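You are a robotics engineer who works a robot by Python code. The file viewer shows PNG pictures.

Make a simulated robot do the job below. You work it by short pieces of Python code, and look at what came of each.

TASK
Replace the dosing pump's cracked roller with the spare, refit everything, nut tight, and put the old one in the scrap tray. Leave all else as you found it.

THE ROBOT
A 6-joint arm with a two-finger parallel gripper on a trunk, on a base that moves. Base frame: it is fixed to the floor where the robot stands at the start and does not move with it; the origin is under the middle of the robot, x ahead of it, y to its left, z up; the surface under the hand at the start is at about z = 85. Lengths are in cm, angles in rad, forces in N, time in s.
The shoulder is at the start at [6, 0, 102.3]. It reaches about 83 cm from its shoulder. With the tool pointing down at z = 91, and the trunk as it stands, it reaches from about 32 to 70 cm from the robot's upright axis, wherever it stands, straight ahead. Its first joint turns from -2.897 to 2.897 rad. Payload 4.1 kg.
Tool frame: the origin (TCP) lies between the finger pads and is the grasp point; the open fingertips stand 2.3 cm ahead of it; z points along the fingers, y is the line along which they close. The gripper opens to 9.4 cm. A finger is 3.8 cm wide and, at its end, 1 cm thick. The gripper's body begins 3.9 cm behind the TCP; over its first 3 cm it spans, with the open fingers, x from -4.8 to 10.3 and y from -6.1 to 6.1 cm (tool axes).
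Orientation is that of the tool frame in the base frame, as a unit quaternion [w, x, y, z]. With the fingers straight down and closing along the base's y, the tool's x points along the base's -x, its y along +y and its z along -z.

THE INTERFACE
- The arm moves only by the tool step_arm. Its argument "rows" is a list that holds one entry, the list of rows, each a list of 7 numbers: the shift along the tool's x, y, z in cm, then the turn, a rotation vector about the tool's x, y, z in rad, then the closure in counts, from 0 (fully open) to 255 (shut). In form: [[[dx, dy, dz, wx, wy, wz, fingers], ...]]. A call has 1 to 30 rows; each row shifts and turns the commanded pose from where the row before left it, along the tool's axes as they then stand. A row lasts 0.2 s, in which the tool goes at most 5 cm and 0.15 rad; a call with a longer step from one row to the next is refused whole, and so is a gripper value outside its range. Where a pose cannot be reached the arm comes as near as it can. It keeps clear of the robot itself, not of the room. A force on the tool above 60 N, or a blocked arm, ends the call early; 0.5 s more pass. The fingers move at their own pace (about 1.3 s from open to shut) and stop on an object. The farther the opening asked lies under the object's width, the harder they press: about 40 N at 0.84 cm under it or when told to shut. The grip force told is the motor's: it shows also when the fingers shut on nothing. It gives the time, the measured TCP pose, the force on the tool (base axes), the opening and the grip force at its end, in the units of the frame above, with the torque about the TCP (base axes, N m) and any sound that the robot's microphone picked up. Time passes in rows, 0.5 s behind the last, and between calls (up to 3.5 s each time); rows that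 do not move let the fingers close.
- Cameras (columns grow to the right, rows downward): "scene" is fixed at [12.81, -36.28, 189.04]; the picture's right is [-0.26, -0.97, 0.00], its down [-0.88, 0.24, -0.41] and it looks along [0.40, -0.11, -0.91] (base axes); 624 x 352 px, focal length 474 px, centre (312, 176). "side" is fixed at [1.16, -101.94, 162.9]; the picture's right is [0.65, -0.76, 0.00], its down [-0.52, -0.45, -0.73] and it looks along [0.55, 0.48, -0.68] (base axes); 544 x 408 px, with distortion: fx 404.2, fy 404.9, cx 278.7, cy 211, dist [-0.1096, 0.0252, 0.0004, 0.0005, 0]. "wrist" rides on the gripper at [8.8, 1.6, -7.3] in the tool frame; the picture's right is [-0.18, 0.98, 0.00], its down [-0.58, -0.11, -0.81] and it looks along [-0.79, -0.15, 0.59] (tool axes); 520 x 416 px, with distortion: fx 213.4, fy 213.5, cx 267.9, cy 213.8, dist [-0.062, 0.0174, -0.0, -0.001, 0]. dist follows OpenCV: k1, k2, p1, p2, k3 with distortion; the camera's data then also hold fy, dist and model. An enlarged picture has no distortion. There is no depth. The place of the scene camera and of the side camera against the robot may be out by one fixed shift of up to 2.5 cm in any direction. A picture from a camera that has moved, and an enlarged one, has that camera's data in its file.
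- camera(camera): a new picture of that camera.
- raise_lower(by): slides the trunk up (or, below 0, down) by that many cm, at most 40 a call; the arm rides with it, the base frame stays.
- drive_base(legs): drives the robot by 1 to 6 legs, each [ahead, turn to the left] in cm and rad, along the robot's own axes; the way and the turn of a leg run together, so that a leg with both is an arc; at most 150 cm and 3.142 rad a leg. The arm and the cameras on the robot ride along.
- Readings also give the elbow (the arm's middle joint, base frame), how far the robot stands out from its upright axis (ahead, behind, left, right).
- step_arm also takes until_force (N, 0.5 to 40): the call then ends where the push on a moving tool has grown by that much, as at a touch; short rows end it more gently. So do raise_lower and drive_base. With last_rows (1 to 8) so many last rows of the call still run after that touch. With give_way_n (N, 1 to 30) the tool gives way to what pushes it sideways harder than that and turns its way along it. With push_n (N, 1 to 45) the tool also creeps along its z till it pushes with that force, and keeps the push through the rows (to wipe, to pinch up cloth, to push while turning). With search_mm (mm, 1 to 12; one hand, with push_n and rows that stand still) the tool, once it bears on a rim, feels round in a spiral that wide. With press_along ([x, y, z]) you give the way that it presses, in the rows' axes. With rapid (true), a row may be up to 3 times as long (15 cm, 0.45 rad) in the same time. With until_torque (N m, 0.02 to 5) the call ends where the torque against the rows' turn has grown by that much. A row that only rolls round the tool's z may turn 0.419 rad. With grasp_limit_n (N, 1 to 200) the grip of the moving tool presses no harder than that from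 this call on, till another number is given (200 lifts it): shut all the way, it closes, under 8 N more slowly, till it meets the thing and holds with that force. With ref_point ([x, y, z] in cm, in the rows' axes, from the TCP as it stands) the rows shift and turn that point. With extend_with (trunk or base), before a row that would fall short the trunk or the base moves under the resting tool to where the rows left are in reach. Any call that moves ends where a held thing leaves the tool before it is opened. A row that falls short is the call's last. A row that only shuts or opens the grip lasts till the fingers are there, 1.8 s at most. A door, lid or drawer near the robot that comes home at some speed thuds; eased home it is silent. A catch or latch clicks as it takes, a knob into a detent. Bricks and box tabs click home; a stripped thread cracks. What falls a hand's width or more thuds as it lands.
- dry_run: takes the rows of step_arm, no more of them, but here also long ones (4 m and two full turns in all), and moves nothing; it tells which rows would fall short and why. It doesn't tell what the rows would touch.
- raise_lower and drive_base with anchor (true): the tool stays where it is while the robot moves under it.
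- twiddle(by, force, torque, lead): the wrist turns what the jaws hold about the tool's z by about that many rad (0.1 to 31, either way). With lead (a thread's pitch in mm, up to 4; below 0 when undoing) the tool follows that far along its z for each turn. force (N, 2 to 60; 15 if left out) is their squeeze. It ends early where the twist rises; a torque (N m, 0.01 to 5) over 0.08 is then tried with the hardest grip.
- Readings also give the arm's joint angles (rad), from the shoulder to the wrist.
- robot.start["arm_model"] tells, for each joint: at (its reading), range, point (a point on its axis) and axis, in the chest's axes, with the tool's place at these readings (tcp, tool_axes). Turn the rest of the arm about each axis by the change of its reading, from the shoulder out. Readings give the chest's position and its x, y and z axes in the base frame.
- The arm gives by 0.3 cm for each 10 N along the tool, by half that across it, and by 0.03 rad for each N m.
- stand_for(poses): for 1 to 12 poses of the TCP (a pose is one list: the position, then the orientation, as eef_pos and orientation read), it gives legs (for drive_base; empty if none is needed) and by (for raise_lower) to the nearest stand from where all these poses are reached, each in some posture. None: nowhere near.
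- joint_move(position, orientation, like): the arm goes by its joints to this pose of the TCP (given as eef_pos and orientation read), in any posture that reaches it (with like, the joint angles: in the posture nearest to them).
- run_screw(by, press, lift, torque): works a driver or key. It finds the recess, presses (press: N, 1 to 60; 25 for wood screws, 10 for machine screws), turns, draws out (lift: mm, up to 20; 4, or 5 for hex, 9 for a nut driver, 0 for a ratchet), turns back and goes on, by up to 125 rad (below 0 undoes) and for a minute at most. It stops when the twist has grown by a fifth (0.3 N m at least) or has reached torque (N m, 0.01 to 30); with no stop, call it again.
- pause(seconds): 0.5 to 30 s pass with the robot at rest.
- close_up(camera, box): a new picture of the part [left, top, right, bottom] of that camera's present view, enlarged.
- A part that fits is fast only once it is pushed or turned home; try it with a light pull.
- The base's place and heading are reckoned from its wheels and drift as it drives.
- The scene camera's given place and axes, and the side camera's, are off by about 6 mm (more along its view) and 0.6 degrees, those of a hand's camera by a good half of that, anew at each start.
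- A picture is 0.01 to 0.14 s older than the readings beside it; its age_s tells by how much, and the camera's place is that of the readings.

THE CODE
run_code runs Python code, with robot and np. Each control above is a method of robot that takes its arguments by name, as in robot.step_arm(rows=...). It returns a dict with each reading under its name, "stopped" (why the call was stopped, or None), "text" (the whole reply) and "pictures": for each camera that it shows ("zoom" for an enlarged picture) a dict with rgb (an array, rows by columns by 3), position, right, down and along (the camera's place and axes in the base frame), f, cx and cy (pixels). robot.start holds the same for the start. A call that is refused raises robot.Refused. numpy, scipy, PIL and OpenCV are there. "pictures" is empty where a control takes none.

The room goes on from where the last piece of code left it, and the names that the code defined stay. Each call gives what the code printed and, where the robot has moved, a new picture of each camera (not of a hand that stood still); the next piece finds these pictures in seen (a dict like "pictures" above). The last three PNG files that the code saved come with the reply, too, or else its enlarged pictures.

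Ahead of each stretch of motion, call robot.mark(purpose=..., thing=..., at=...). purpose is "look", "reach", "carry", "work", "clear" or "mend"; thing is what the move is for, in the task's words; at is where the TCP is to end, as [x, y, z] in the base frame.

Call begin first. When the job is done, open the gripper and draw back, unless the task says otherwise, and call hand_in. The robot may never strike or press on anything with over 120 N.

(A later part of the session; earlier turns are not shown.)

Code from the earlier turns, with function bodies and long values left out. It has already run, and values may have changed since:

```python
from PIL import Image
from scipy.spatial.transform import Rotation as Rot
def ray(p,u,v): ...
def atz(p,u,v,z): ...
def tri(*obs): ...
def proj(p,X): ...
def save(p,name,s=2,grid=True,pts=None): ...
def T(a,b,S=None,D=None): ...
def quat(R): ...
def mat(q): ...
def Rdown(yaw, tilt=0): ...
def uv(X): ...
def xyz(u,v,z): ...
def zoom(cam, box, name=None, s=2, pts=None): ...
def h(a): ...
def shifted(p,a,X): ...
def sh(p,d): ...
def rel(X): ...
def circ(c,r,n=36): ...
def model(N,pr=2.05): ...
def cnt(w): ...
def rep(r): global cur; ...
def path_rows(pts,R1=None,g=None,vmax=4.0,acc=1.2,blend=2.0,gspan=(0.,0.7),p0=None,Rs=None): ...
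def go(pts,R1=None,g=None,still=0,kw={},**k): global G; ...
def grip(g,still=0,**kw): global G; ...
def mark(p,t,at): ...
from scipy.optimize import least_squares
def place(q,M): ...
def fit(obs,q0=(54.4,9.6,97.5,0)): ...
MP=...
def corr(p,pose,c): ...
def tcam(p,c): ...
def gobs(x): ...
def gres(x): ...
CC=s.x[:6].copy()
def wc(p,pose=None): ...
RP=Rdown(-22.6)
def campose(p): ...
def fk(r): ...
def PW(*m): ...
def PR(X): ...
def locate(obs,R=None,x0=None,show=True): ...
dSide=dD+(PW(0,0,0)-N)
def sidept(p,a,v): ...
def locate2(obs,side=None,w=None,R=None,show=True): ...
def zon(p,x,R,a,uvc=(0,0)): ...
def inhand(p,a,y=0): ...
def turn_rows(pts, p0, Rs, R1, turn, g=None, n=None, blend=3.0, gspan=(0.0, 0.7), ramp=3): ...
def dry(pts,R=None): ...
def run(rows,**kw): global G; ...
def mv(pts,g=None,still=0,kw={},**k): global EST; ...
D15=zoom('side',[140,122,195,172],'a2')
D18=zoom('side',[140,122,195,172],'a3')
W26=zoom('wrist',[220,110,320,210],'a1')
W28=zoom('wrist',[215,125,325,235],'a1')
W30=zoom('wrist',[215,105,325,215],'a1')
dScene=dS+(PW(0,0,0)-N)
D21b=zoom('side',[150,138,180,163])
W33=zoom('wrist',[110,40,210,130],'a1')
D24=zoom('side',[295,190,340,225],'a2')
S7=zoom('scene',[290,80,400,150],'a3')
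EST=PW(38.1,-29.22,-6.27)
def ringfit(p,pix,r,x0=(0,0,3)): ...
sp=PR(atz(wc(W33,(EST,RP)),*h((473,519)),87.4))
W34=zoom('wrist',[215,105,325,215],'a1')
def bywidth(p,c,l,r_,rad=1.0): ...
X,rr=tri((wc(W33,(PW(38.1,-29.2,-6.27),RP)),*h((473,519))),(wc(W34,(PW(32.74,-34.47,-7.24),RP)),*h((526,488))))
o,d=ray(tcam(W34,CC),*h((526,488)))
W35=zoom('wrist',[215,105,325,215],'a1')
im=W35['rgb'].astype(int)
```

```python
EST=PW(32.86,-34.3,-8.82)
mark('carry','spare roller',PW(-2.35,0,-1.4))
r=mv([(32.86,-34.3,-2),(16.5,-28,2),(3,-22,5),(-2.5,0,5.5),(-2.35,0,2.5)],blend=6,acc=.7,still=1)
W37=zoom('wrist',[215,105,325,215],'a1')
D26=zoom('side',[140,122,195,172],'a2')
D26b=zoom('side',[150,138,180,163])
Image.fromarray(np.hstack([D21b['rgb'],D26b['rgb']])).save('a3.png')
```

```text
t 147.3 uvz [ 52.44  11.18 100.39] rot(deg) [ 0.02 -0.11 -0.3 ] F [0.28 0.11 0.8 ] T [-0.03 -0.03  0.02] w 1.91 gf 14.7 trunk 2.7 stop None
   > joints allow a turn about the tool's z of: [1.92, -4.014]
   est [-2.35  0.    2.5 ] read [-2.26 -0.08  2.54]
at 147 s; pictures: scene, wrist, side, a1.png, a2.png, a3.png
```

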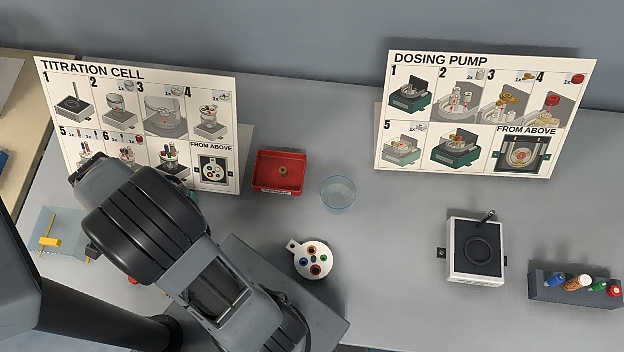

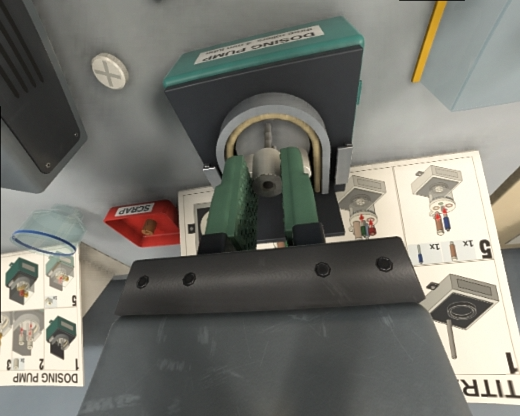

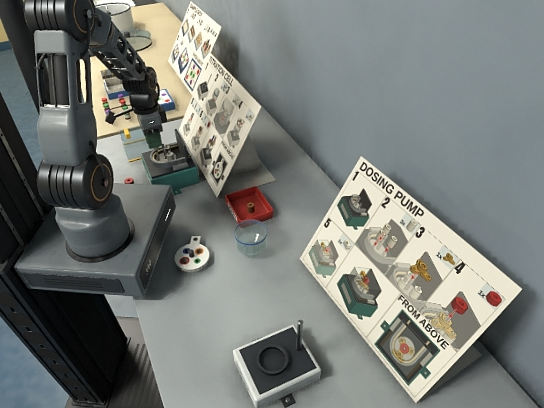

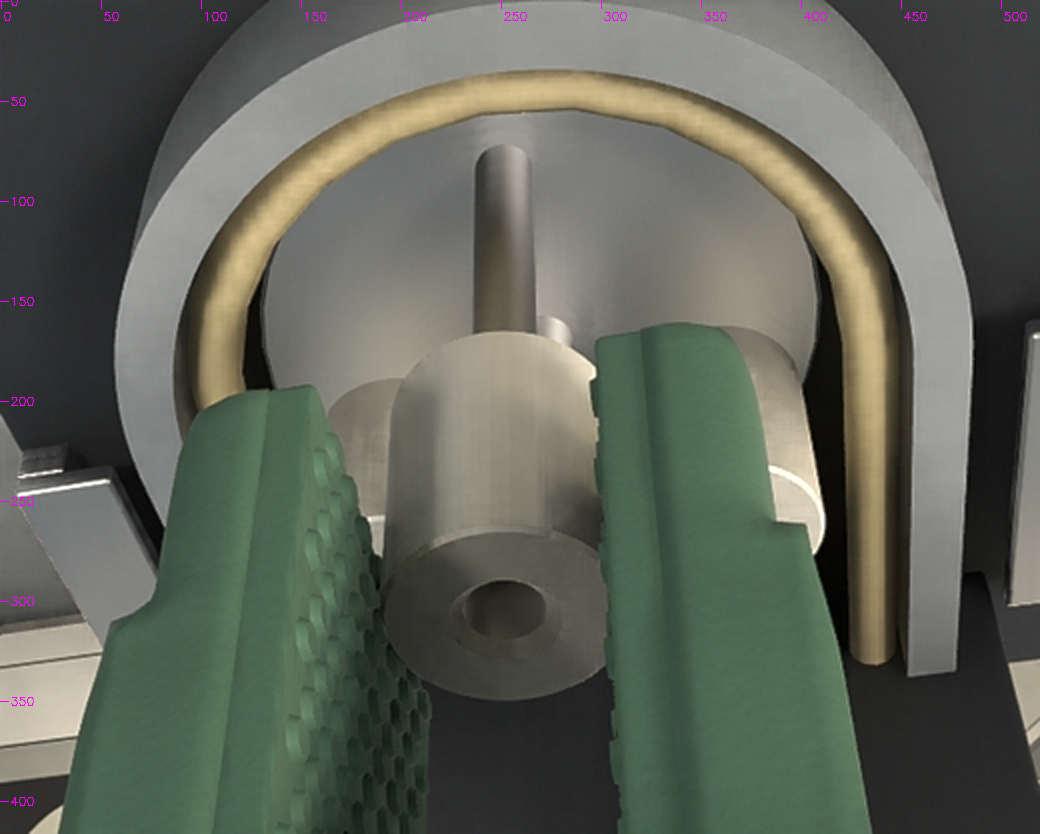

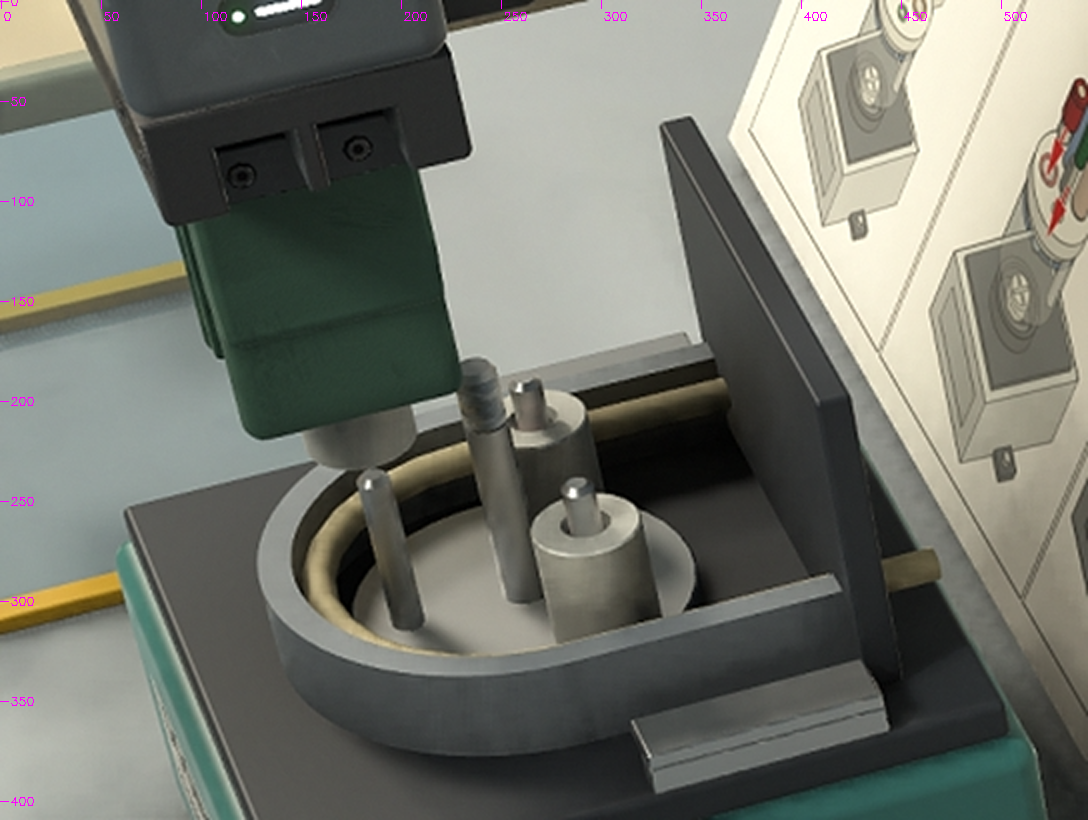

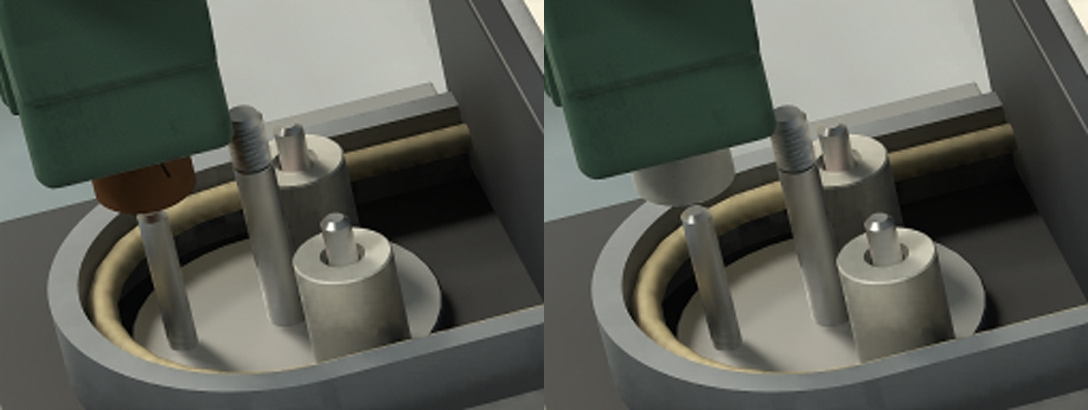

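```python
print(sidept(D26,(241,176),-2.3),sidept(D26,(357,149),-2.3),sidept(D26,(359.5,436),0))
EST=PW(-2.36,0.0,2.62)
mark('carry','spare roller',PW(-2.32,0,-1.4))
r=mv([(-2.32,0.0,2.1),(-2.32,0,-1.55)],vmax=.3,acc=.15,blend=.2,kw=dict(until_force=5))
W38=zoom('wrist',[215,125,325,235],'a1')
D27=zoom('side',[140,122,195,172],'a2')
```

```text
[-3.35 -2.3   5.87] [-1.37 -2.3   5.85] [-2.24 -0.   -1.16]
t 151.1 uvz [52.31 11.21 96.45] rot(deg) [ 0.16 -0.2  -0.3 ] F [3.47 2.61 0.8 ] T [ 0.05 -0.04 -0.01] w 1.91 gf 14.1 trunk 2.7 stop stopped in row 15: the force on the tool changed by as much as was asked; the commanded pose now lies on the row's line, as far along as the tool got
   > joints allow a turn about the tool's z of: [1.92, -4.014]
   > stopped in row 15: the force on the tool changed by as much as was asked; the commanded pose now lies on the row's line, as far along as the tool got
   est [-2.39 -0.06 -1.4 ] read [-2.39 -0.06 -1.4 ]
at 151 s; pictures: scene, wrist, side, a1.png, a2.png
```

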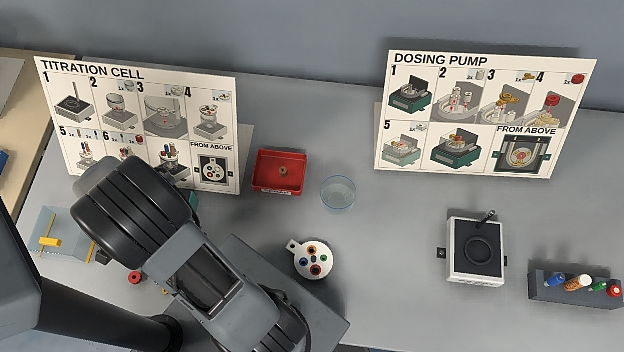

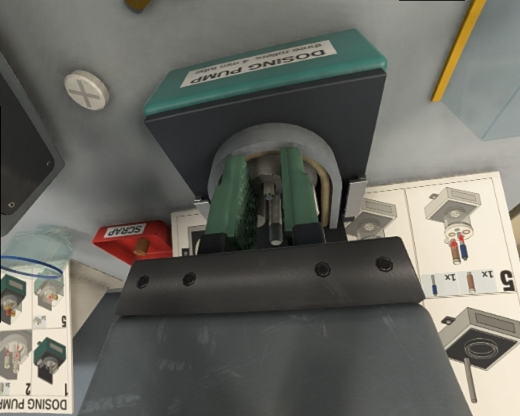

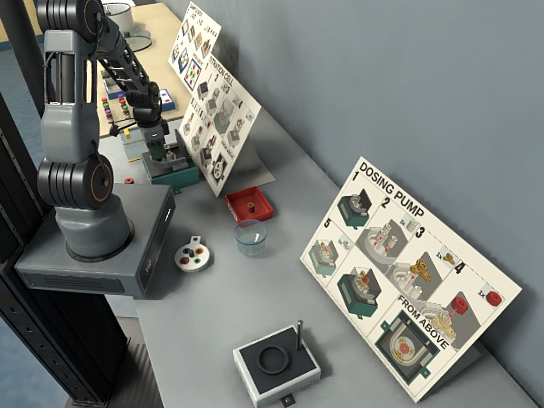

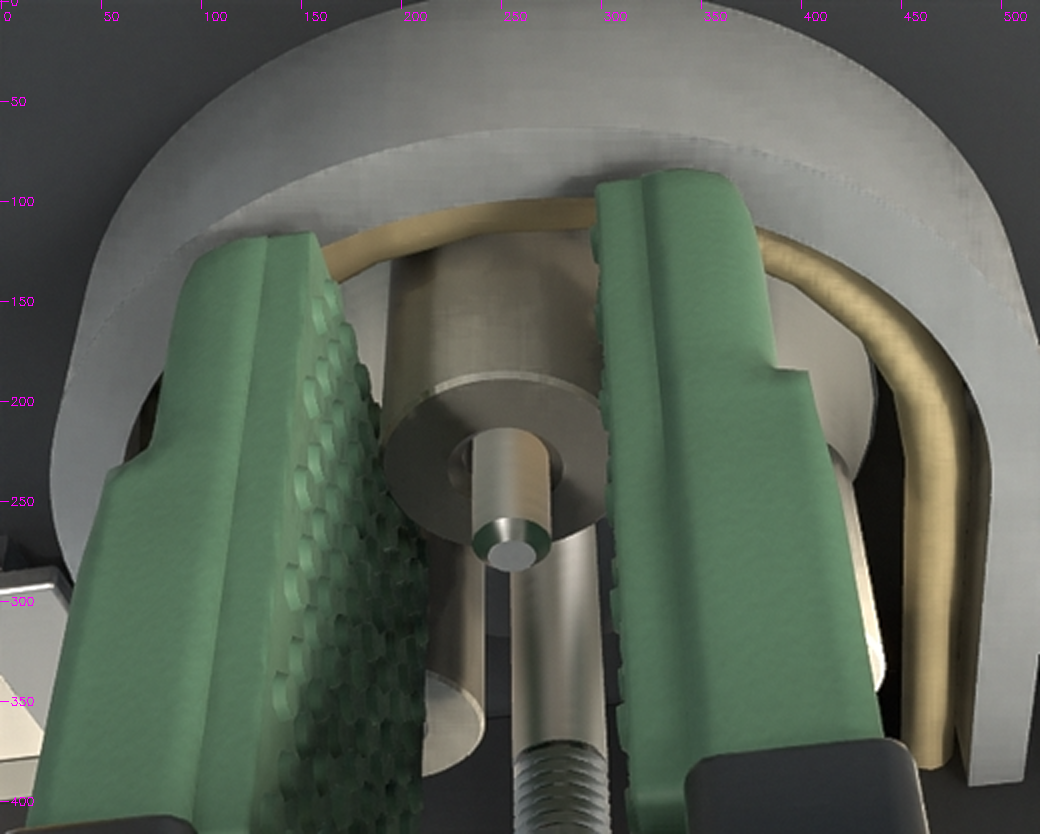

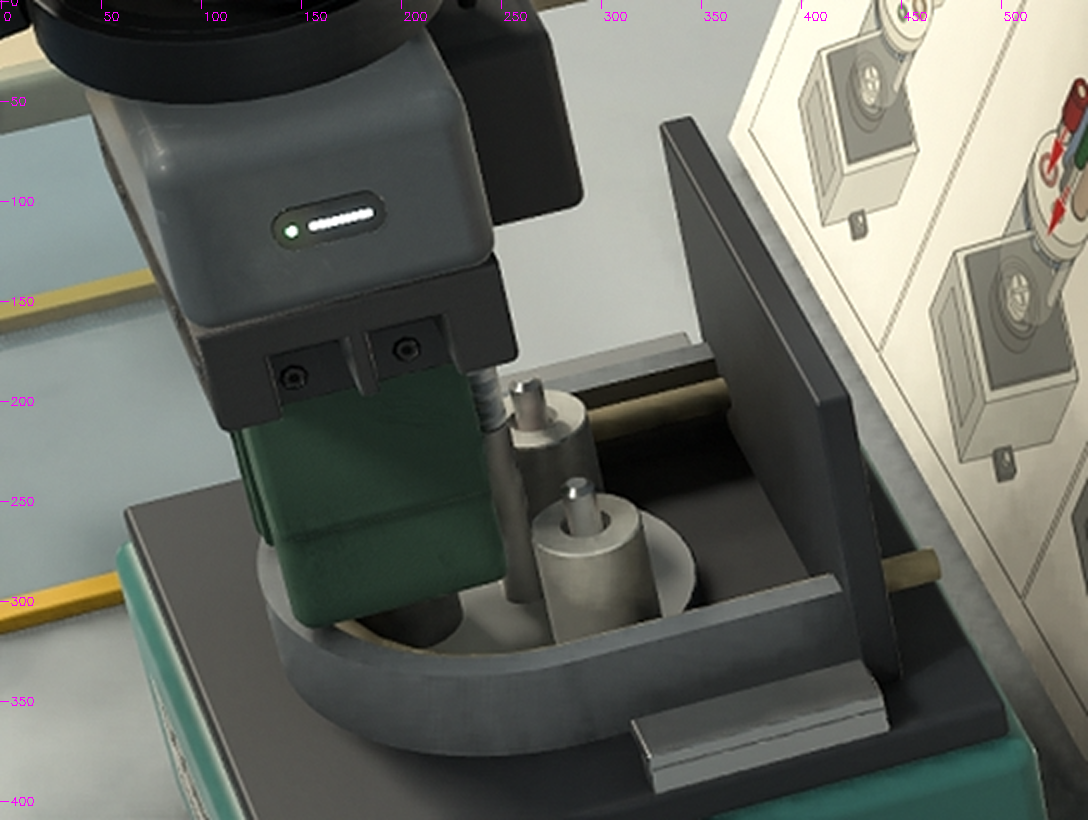

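```python
x=locate2([(W38,MP['pinF'],(512,556))],(D27,(293,378),(406,350)))
EST=PW(-2.38,-0.04,-1.37)
mark('clear','spare roller',PW(-2.4,0,2))
r=grip(cnt(3.1))
mark('reach','pump spider',PW(-11.87,-4.6,-8.3))
r=mv([(-2.4,-0.03,2.8),(-11.87,-4.6,2.0),(-11.87,-4.6,-8.3)],blend=2.2,acc=.7,still=1)
W39=zoom('wrist',[220,110,320,210],'a1')
D28=zoom('side',[148,138,188,168],'a2')
```

```text
TCP rel [-2.361 -0.048 -1.412] res [ 0.1  0.1 -0.1 -0.1  0.2 -0.2]
t 151.8 uvz [52.26 11.07 96.29] rot(deg) [ 0.16 -0.2  -0.3 ] F [-0.41 -0.06  0.5 ] T [0.05 0.01 0.06] w 3.11 gf 0.1 trunk 2.7 stop None
   > mean force: [1.32, 0.89, 0.07]
   > joints allow a turn about the tool's z of: [1.92, -4.014]
t 154.4 uvz [42.82  6.6  89.72] rot(deg) [ 0.16 -0.2  -0.3 ] F [-0.45 -1.27  0.4 ] T [0.01 0.01 0.02] w 3.11 gf 0.0 trunk 2.7 stop None
   > joints allow a turn about the tool's z of: [1.745, -0.175]
   est [-11.87  -4.6   -8.3 ] read [-11.86  -4.71  -8.13]
at 154 s; pictures: scene, wrist, side, a1.png, a2.png
```

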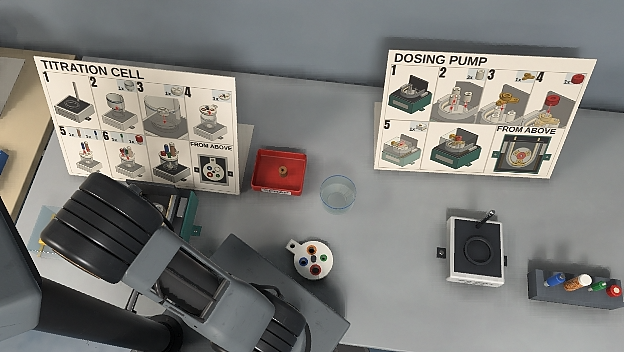

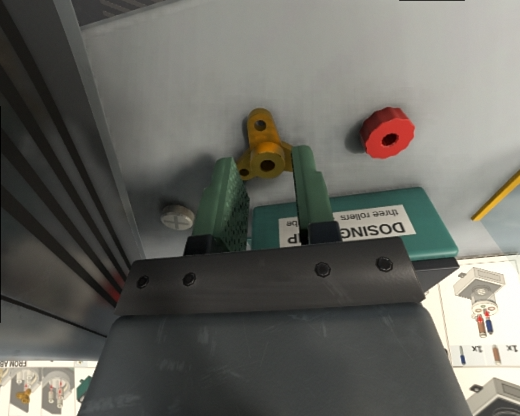

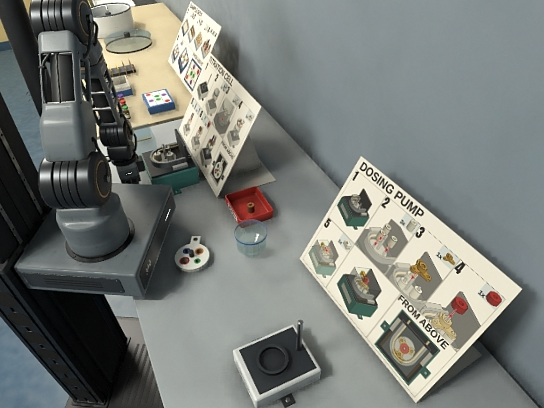

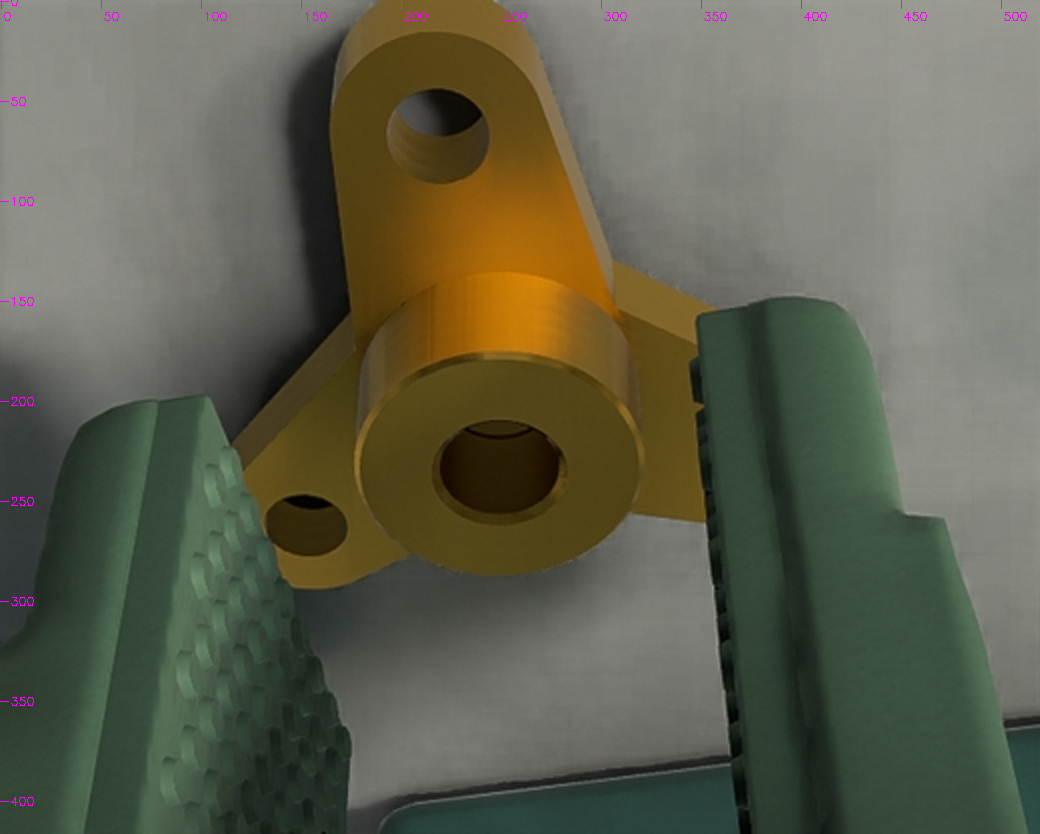

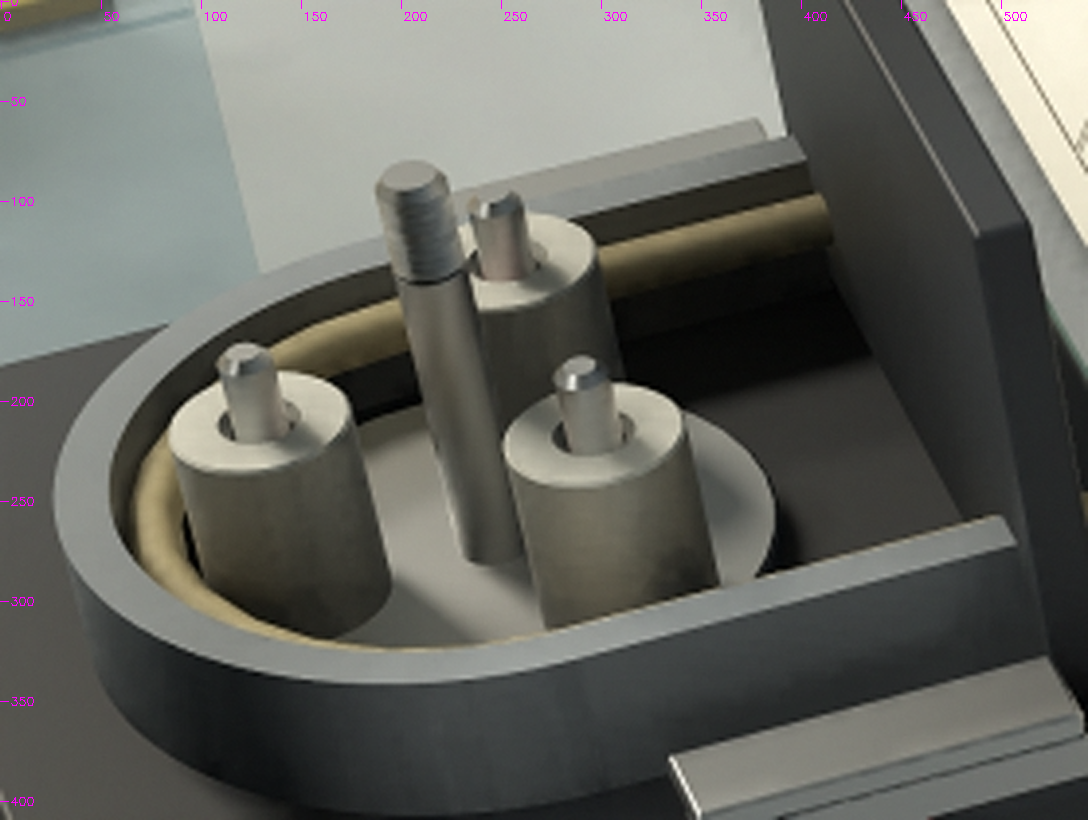

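```python
def spider_fit(p,hub,front,right=None,zprior=None):
    c=tcam(p,CC)
    def f(x):
        Rz=Rot.from_euler('z',x[3],degrees=True).as_matrix(); out=[]
        for m,a in (((0,0,0),hub),((2.2,0,.92),front),((-1.1,-1.905,.92),right)):
            if a is not None: out+=list(proj(c,x[:3]+Rz@np.array(m))[0]-np.array(h(a)))
        if zprior is not None: out.append((x[2]-zprior)/.1*.5)
        return out
    s=least_squares(f,[0,0,2.5,0]); print('spider',s.x.round(3),s.fun.round(1)); return s.x
s0=spider_fit(W26,(498,614),(432,268),None,1.63)
s1=spider_fit(W39,(500,473),(438,136),(306,525))
s1=spider_fit(W39,(500,473),(438,136),(306,525),1.63+1.45)
d=s1[:3]-np.array([.1,0,1.72]); print(d); assert abs(d[0])<.3 and abs(d[1])<.3 and 1.1<d[2]<1.6
tg=PR(EST)+np.array([-d[0],d[1],-d[2]])
mark('reach','pump spider',PW(*tg))
r=mv([tg],g=cnt(2.7),vmax=.5,acc=.25)
r=grip(255,still=1,grasp_limit_n=20)
W40=zoom('wrist',[220,110,320,210],'a1')
```

```text
spider [0.255 0.031 1.428 0.075] [-0.  -0.3  0.   0.2 -1. ]
spider [0.232 0.043 2.96  0.044] [-0.1 -1.8  0.5  0.4 -0.5  1.5]
spider [0.224 0.041 2.972 0.049] [-0.2 -1.8  0.5  0.5 -0.4  1.4 -0.5]
[0.124 0.041 1.252]
t 155.7 uvz [42.65  6.72 88.33] rot(deg) [ 0.16 -0.2  -0.3 ] F [-0.37  0.39  0.8 ] T [0.02 0.01 0.03] w 2.82 gf 0.1 trunk 2.7 stop None
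   > joints allow a turn about the tool's z of: [1.745, -0.175]
   est [-11.99  -4.56  -9.55] read [-12.02  -4.6   -9.52]
t 156.8 uvz [42.65  6.74 88.32] rot(deg) [ 0.18 -0.32 -0.3 ] F [-0.89  0.07 -0.5 ] T [-0.01 -0.01  0.03] w 2.12 gf 19.6 trunk 2.7 stop None
   > mean force: [-0.1, 0.03, 0.19]
   > joints allow a turn about the tool's z of: [1.745, -0.175]
at 157 s; pictures: scene, wrist, side, a1.png
```

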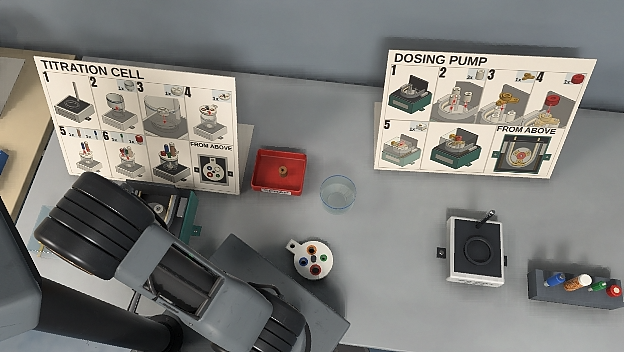

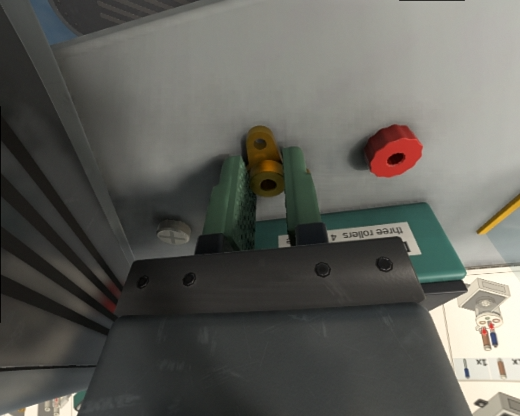

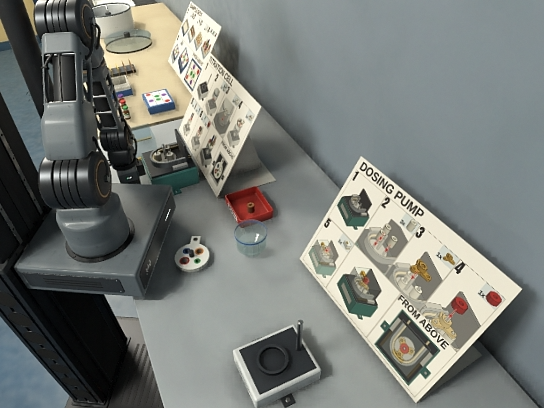

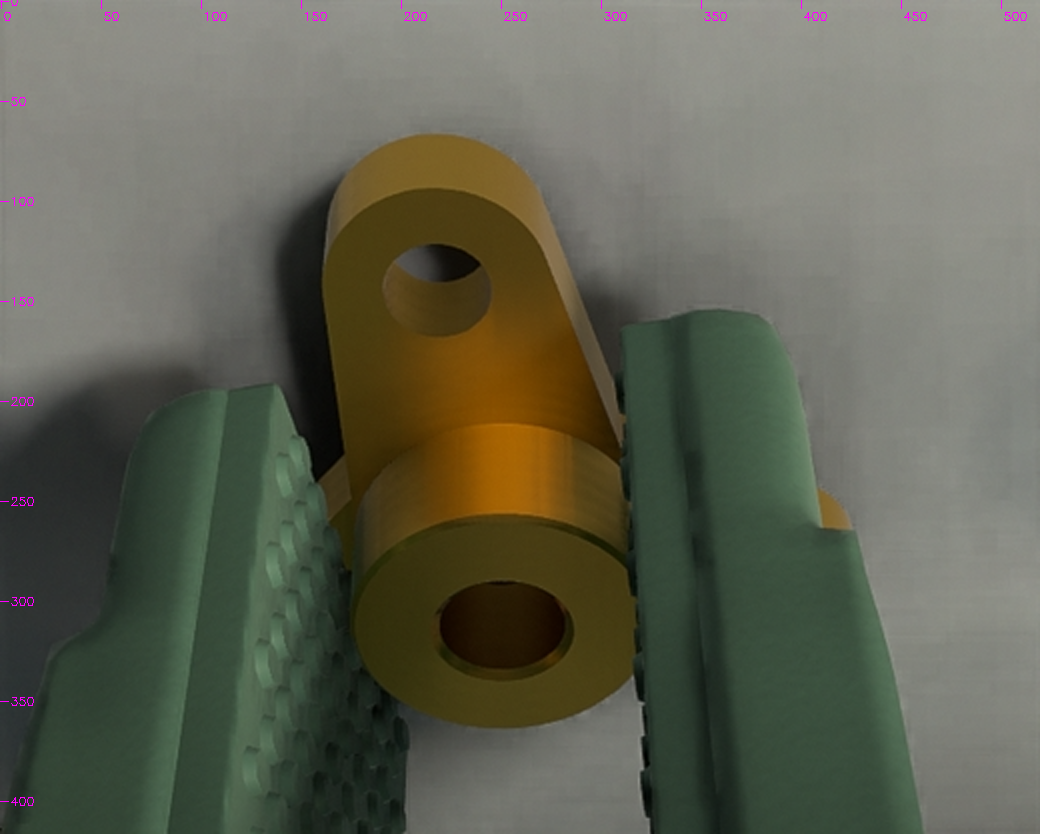

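```python
def onz(p,a,z):
    o,d=ray(tcam(p,CC),*h(a)); return (o+d*(z-o[2])/d[2]).round(3)
print(onz(W26,(498,614),1.63),onz(W26,(432,268),2.55)); print(onz(W40,(504,630),1.73),onz(W40,(437,290),2.65))
ux=onz(W40,(504,630),1.73)[0]
mark('carry','pump spider',PW(ux,0,.3))
r=mv([(-12,-4.56,3.5),(-1.5,-.3,4.6),(ux,0,3.5)],blend=4,acc=.7,still=1)
W41=zoom('wrist',[220,100,320,200],'a1')
D29=zoom('side',[140,122,195,172],'a2')
```

```text
[ 0.047 -0.009  1.63 ] [ 2.322 -0.001  2.55 ]
[-0.225 -0.016  1.73 ] [ 2.084 -0.023  2.65 ]
t 159.4 uvz [ 54.47  11.34 101.19] rot(deg) [ 0.   0.  -0.3] F [-0.45  0.57 -0.7 ] T [-0.01 -0.02  0.01] w 2.12 gf 19.1 trunk 2.7 stop None
   > joints allow a turn about the tool's z of: [2.094, -3.84]
   est [-0.22  0.    3.5 ] read [-0.23  0.09  3.34]
at 159 s; pictures: scene, wrist, side, a1.png, a2.png
```

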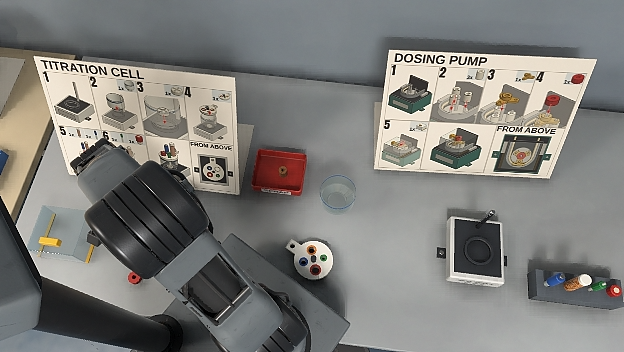

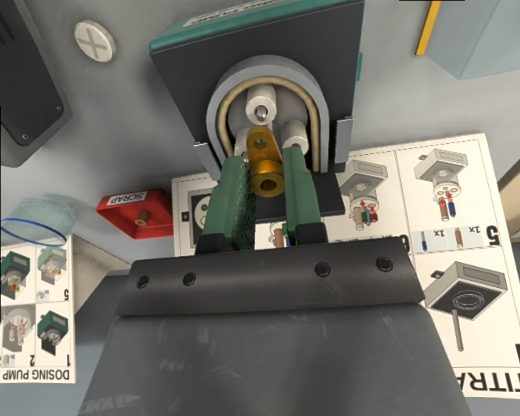

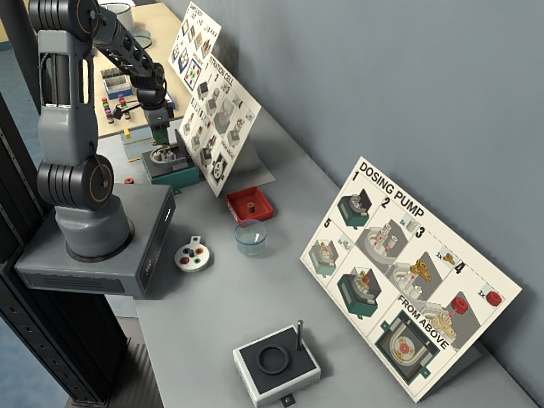

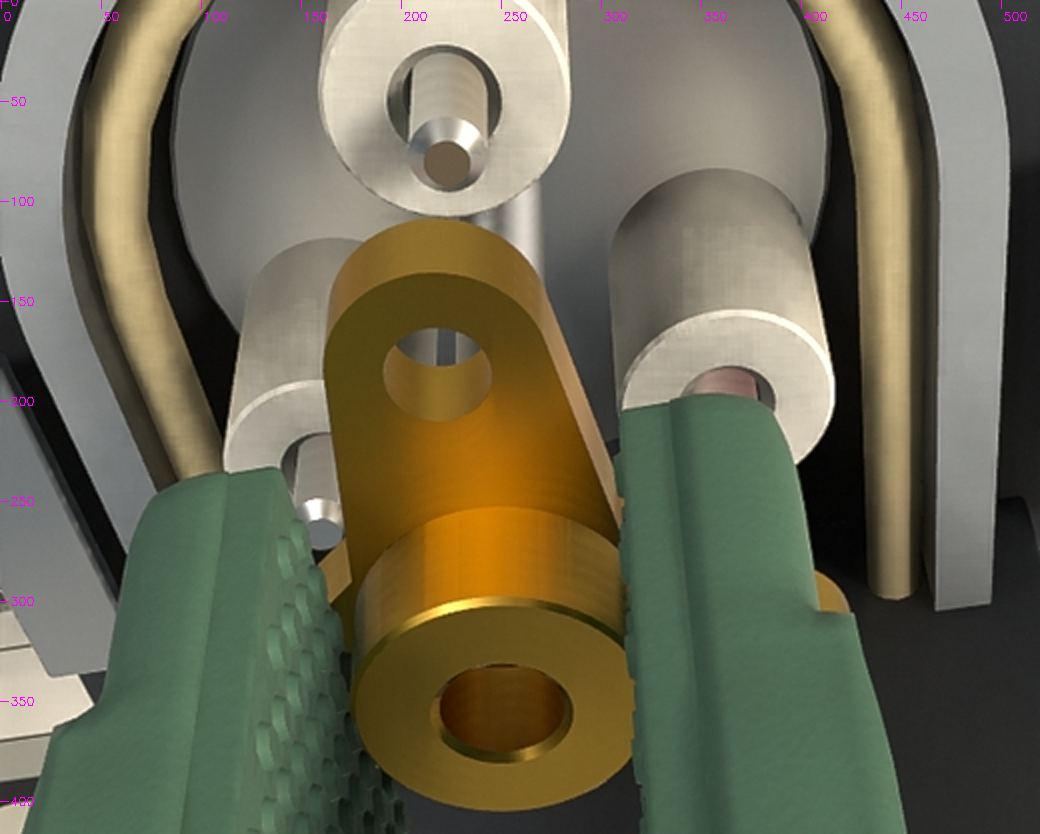

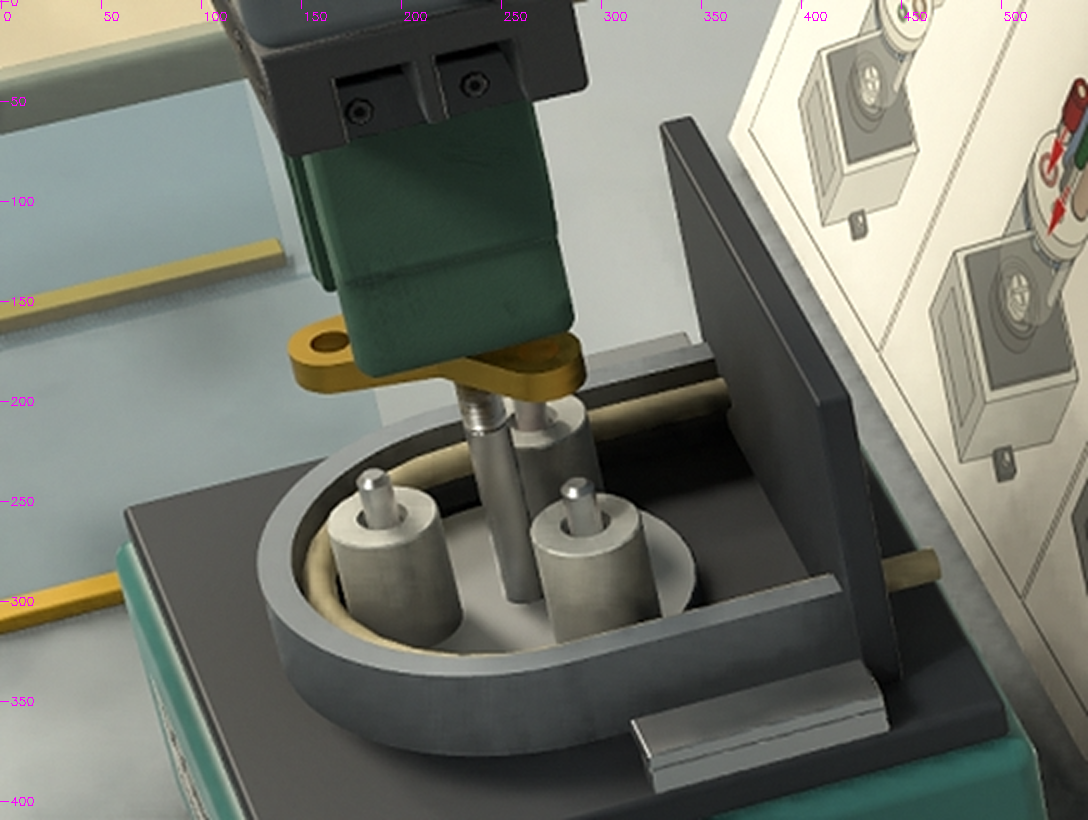

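```python
x=locate2([(W41,MP['pinF'],(447,163)),(W41,MP['pinR'],(321,534))],(D29,(358,111),(475,85)))
print('front hole now',sidept(D29,(330,342),x[1]),'on the way out',sidept(D18,(334,339),-.06),'pin',sidept(D29,(373,477),0))
```

```text
TCP rel [-0.204  0.026  3.353] res [-0.2  0.2  0.3 -0.1  0.4  0.1 -0.3 -0.3]
front hole now [-2.34  0.03  0.86] on the way out [-2.27 -0.06  0.95] pin [-2.18 -0.   -2.07]
at 159 s; pictures: none, as the robot has not moved
```

```python
EST=PW(-.205,0.02,3.35)
mark('carry','pump spider',PW(-.1,0,.25))
r=mv([(-.1,0.02,3.05),(-.1,0.03,0.0)],vmax=.25,acc=.12,blend=.15,kw=dict(until_force=6))
W42=zoom('wrist',[220,110,320,210],'a1')
D30=zoom('side',[140,122,195,172],'a2')
```

```text
t 162.1 uvz [54.69 11.24 99.34] rot(deg) [ 0.   0.  -0.3] F [ 0.04 -0.63 -1.  ] T [-0.02  0.02  0.  ] w 2.12 gf 19.0 trunk 2.7 stop stopped in row 11: the force on the tool changed by as much as was asked; the commanded pose now lies on the row's line, as far along as the tool got
   > joints allow a turn about the tool's z of: [2.094, -3.84]
   > stopped in row 11: the force on the tool changed by as much as was asked; the commanded pose now lies on the row's line, as far along as the tool got
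   est [-0.01 -0.01  1.49] read [-0.01 -0.01  1.49]
at 162 s; pictures: scene, wrist, side, a1.png, a2.png
```

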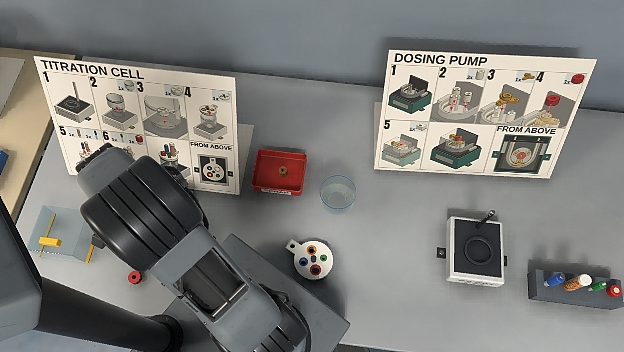

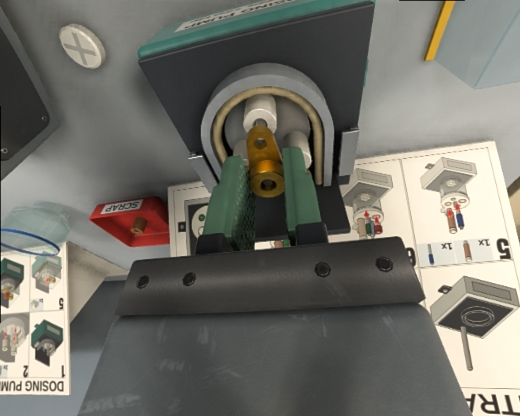

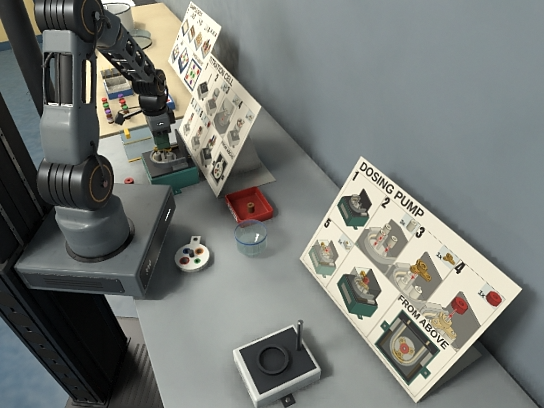

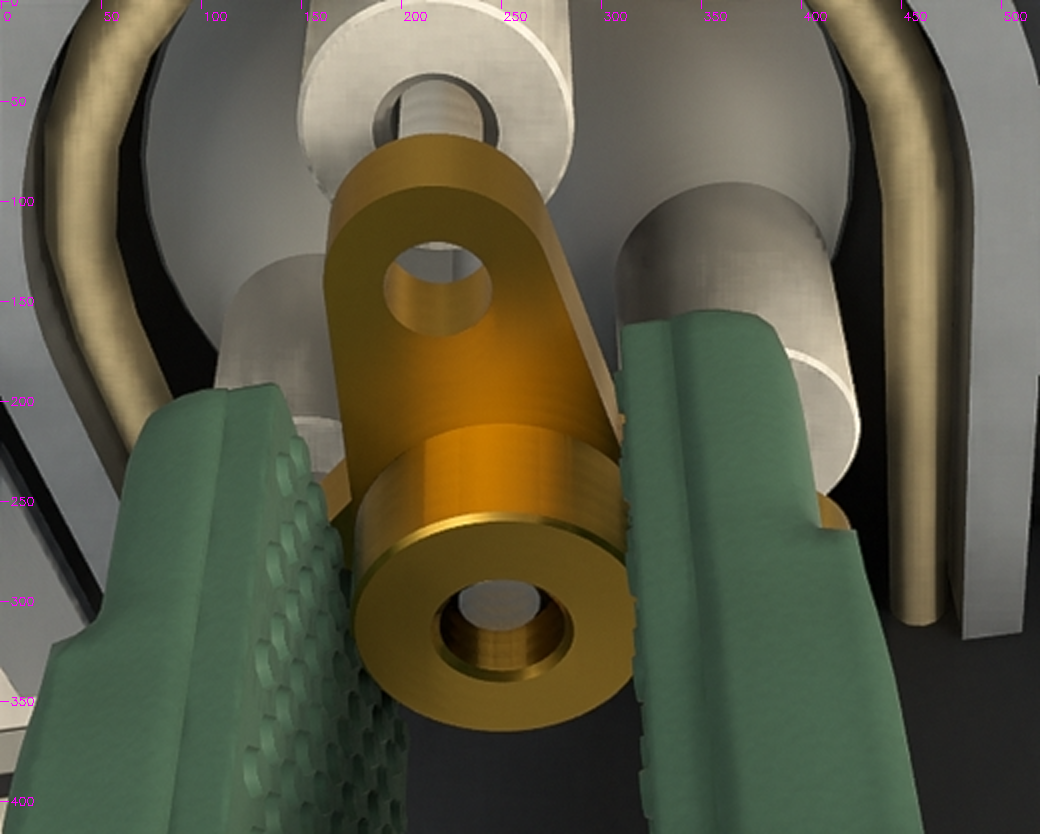

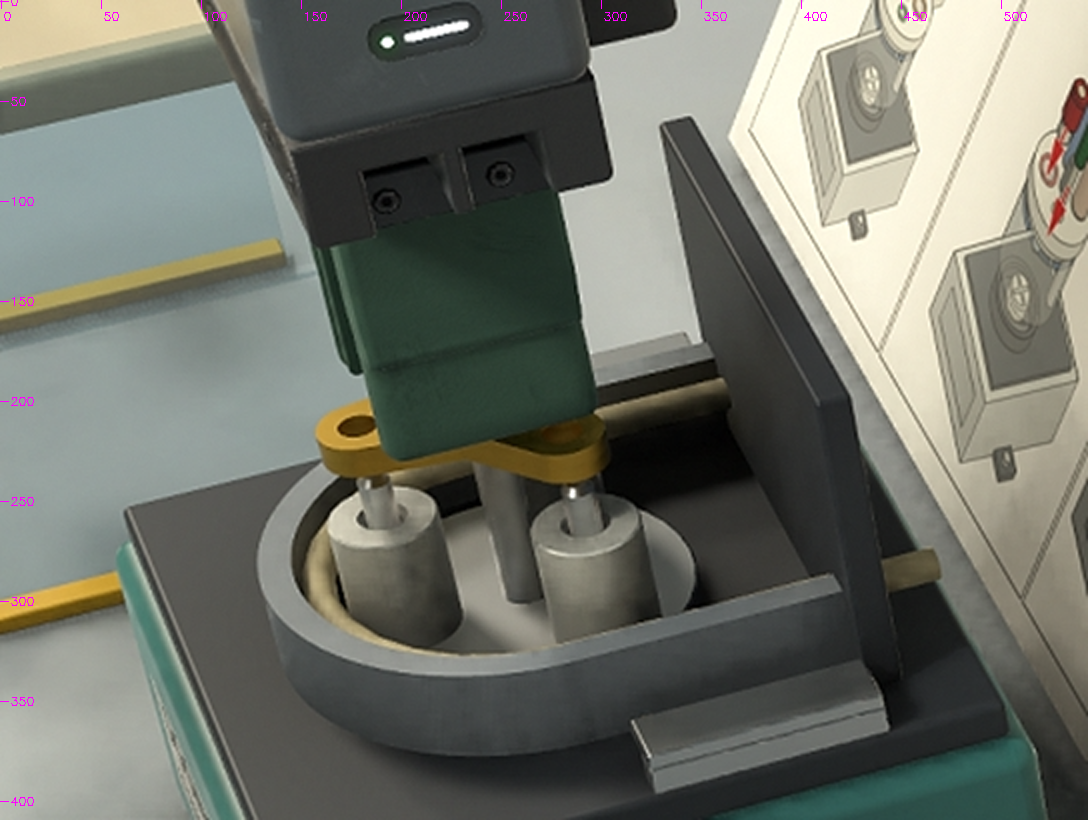

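```python
x=locate2([(W42,MP['shaft'],(499,603))],(D30,(385,201),(500,174)))
print('front hole',sidept(D30,(356,427),x[1]),'seated before',sidept(D15,(375,488),0))
D31=zoom('side',[150,138,180,163],'a1')
W43=zoom('wrist',[245,160,290,205],'a2')
W44=zoom('wrist',[170,60,380,250],'a3')
print(sidept(D28,(435,272),0), sidept(D28,(435,283),-.4))
print([sidept(D28,a,0) for a in [(378,195),(451,183),(400,290),(471,280),(458,540),(510,450)]])
```

```text
TCP rel [-0.119  0.032  1.555] res [ 0.   0.1  0.2 -0.  -0.2 -0.2]
front hole [-2.26  0.03 -0.98] seated before [-2.2 -0.  -2.3]
[ 0.05 -0.   -1.61] [-0.03 -0.4  -1.49]
[array([-0.36, -0.  , -0.48]), array([ 0.43, -0.  , -0.56]), array([-0.37,  0.  , -1.73]), array([ 0.41, -0.  , -1.83]), array([-0.38, -0.  , -5.1 ]), array([ 0.41, -0.  , -4.11])]
at 162 s; pictures: a1.png, a2.png, a3.png
```

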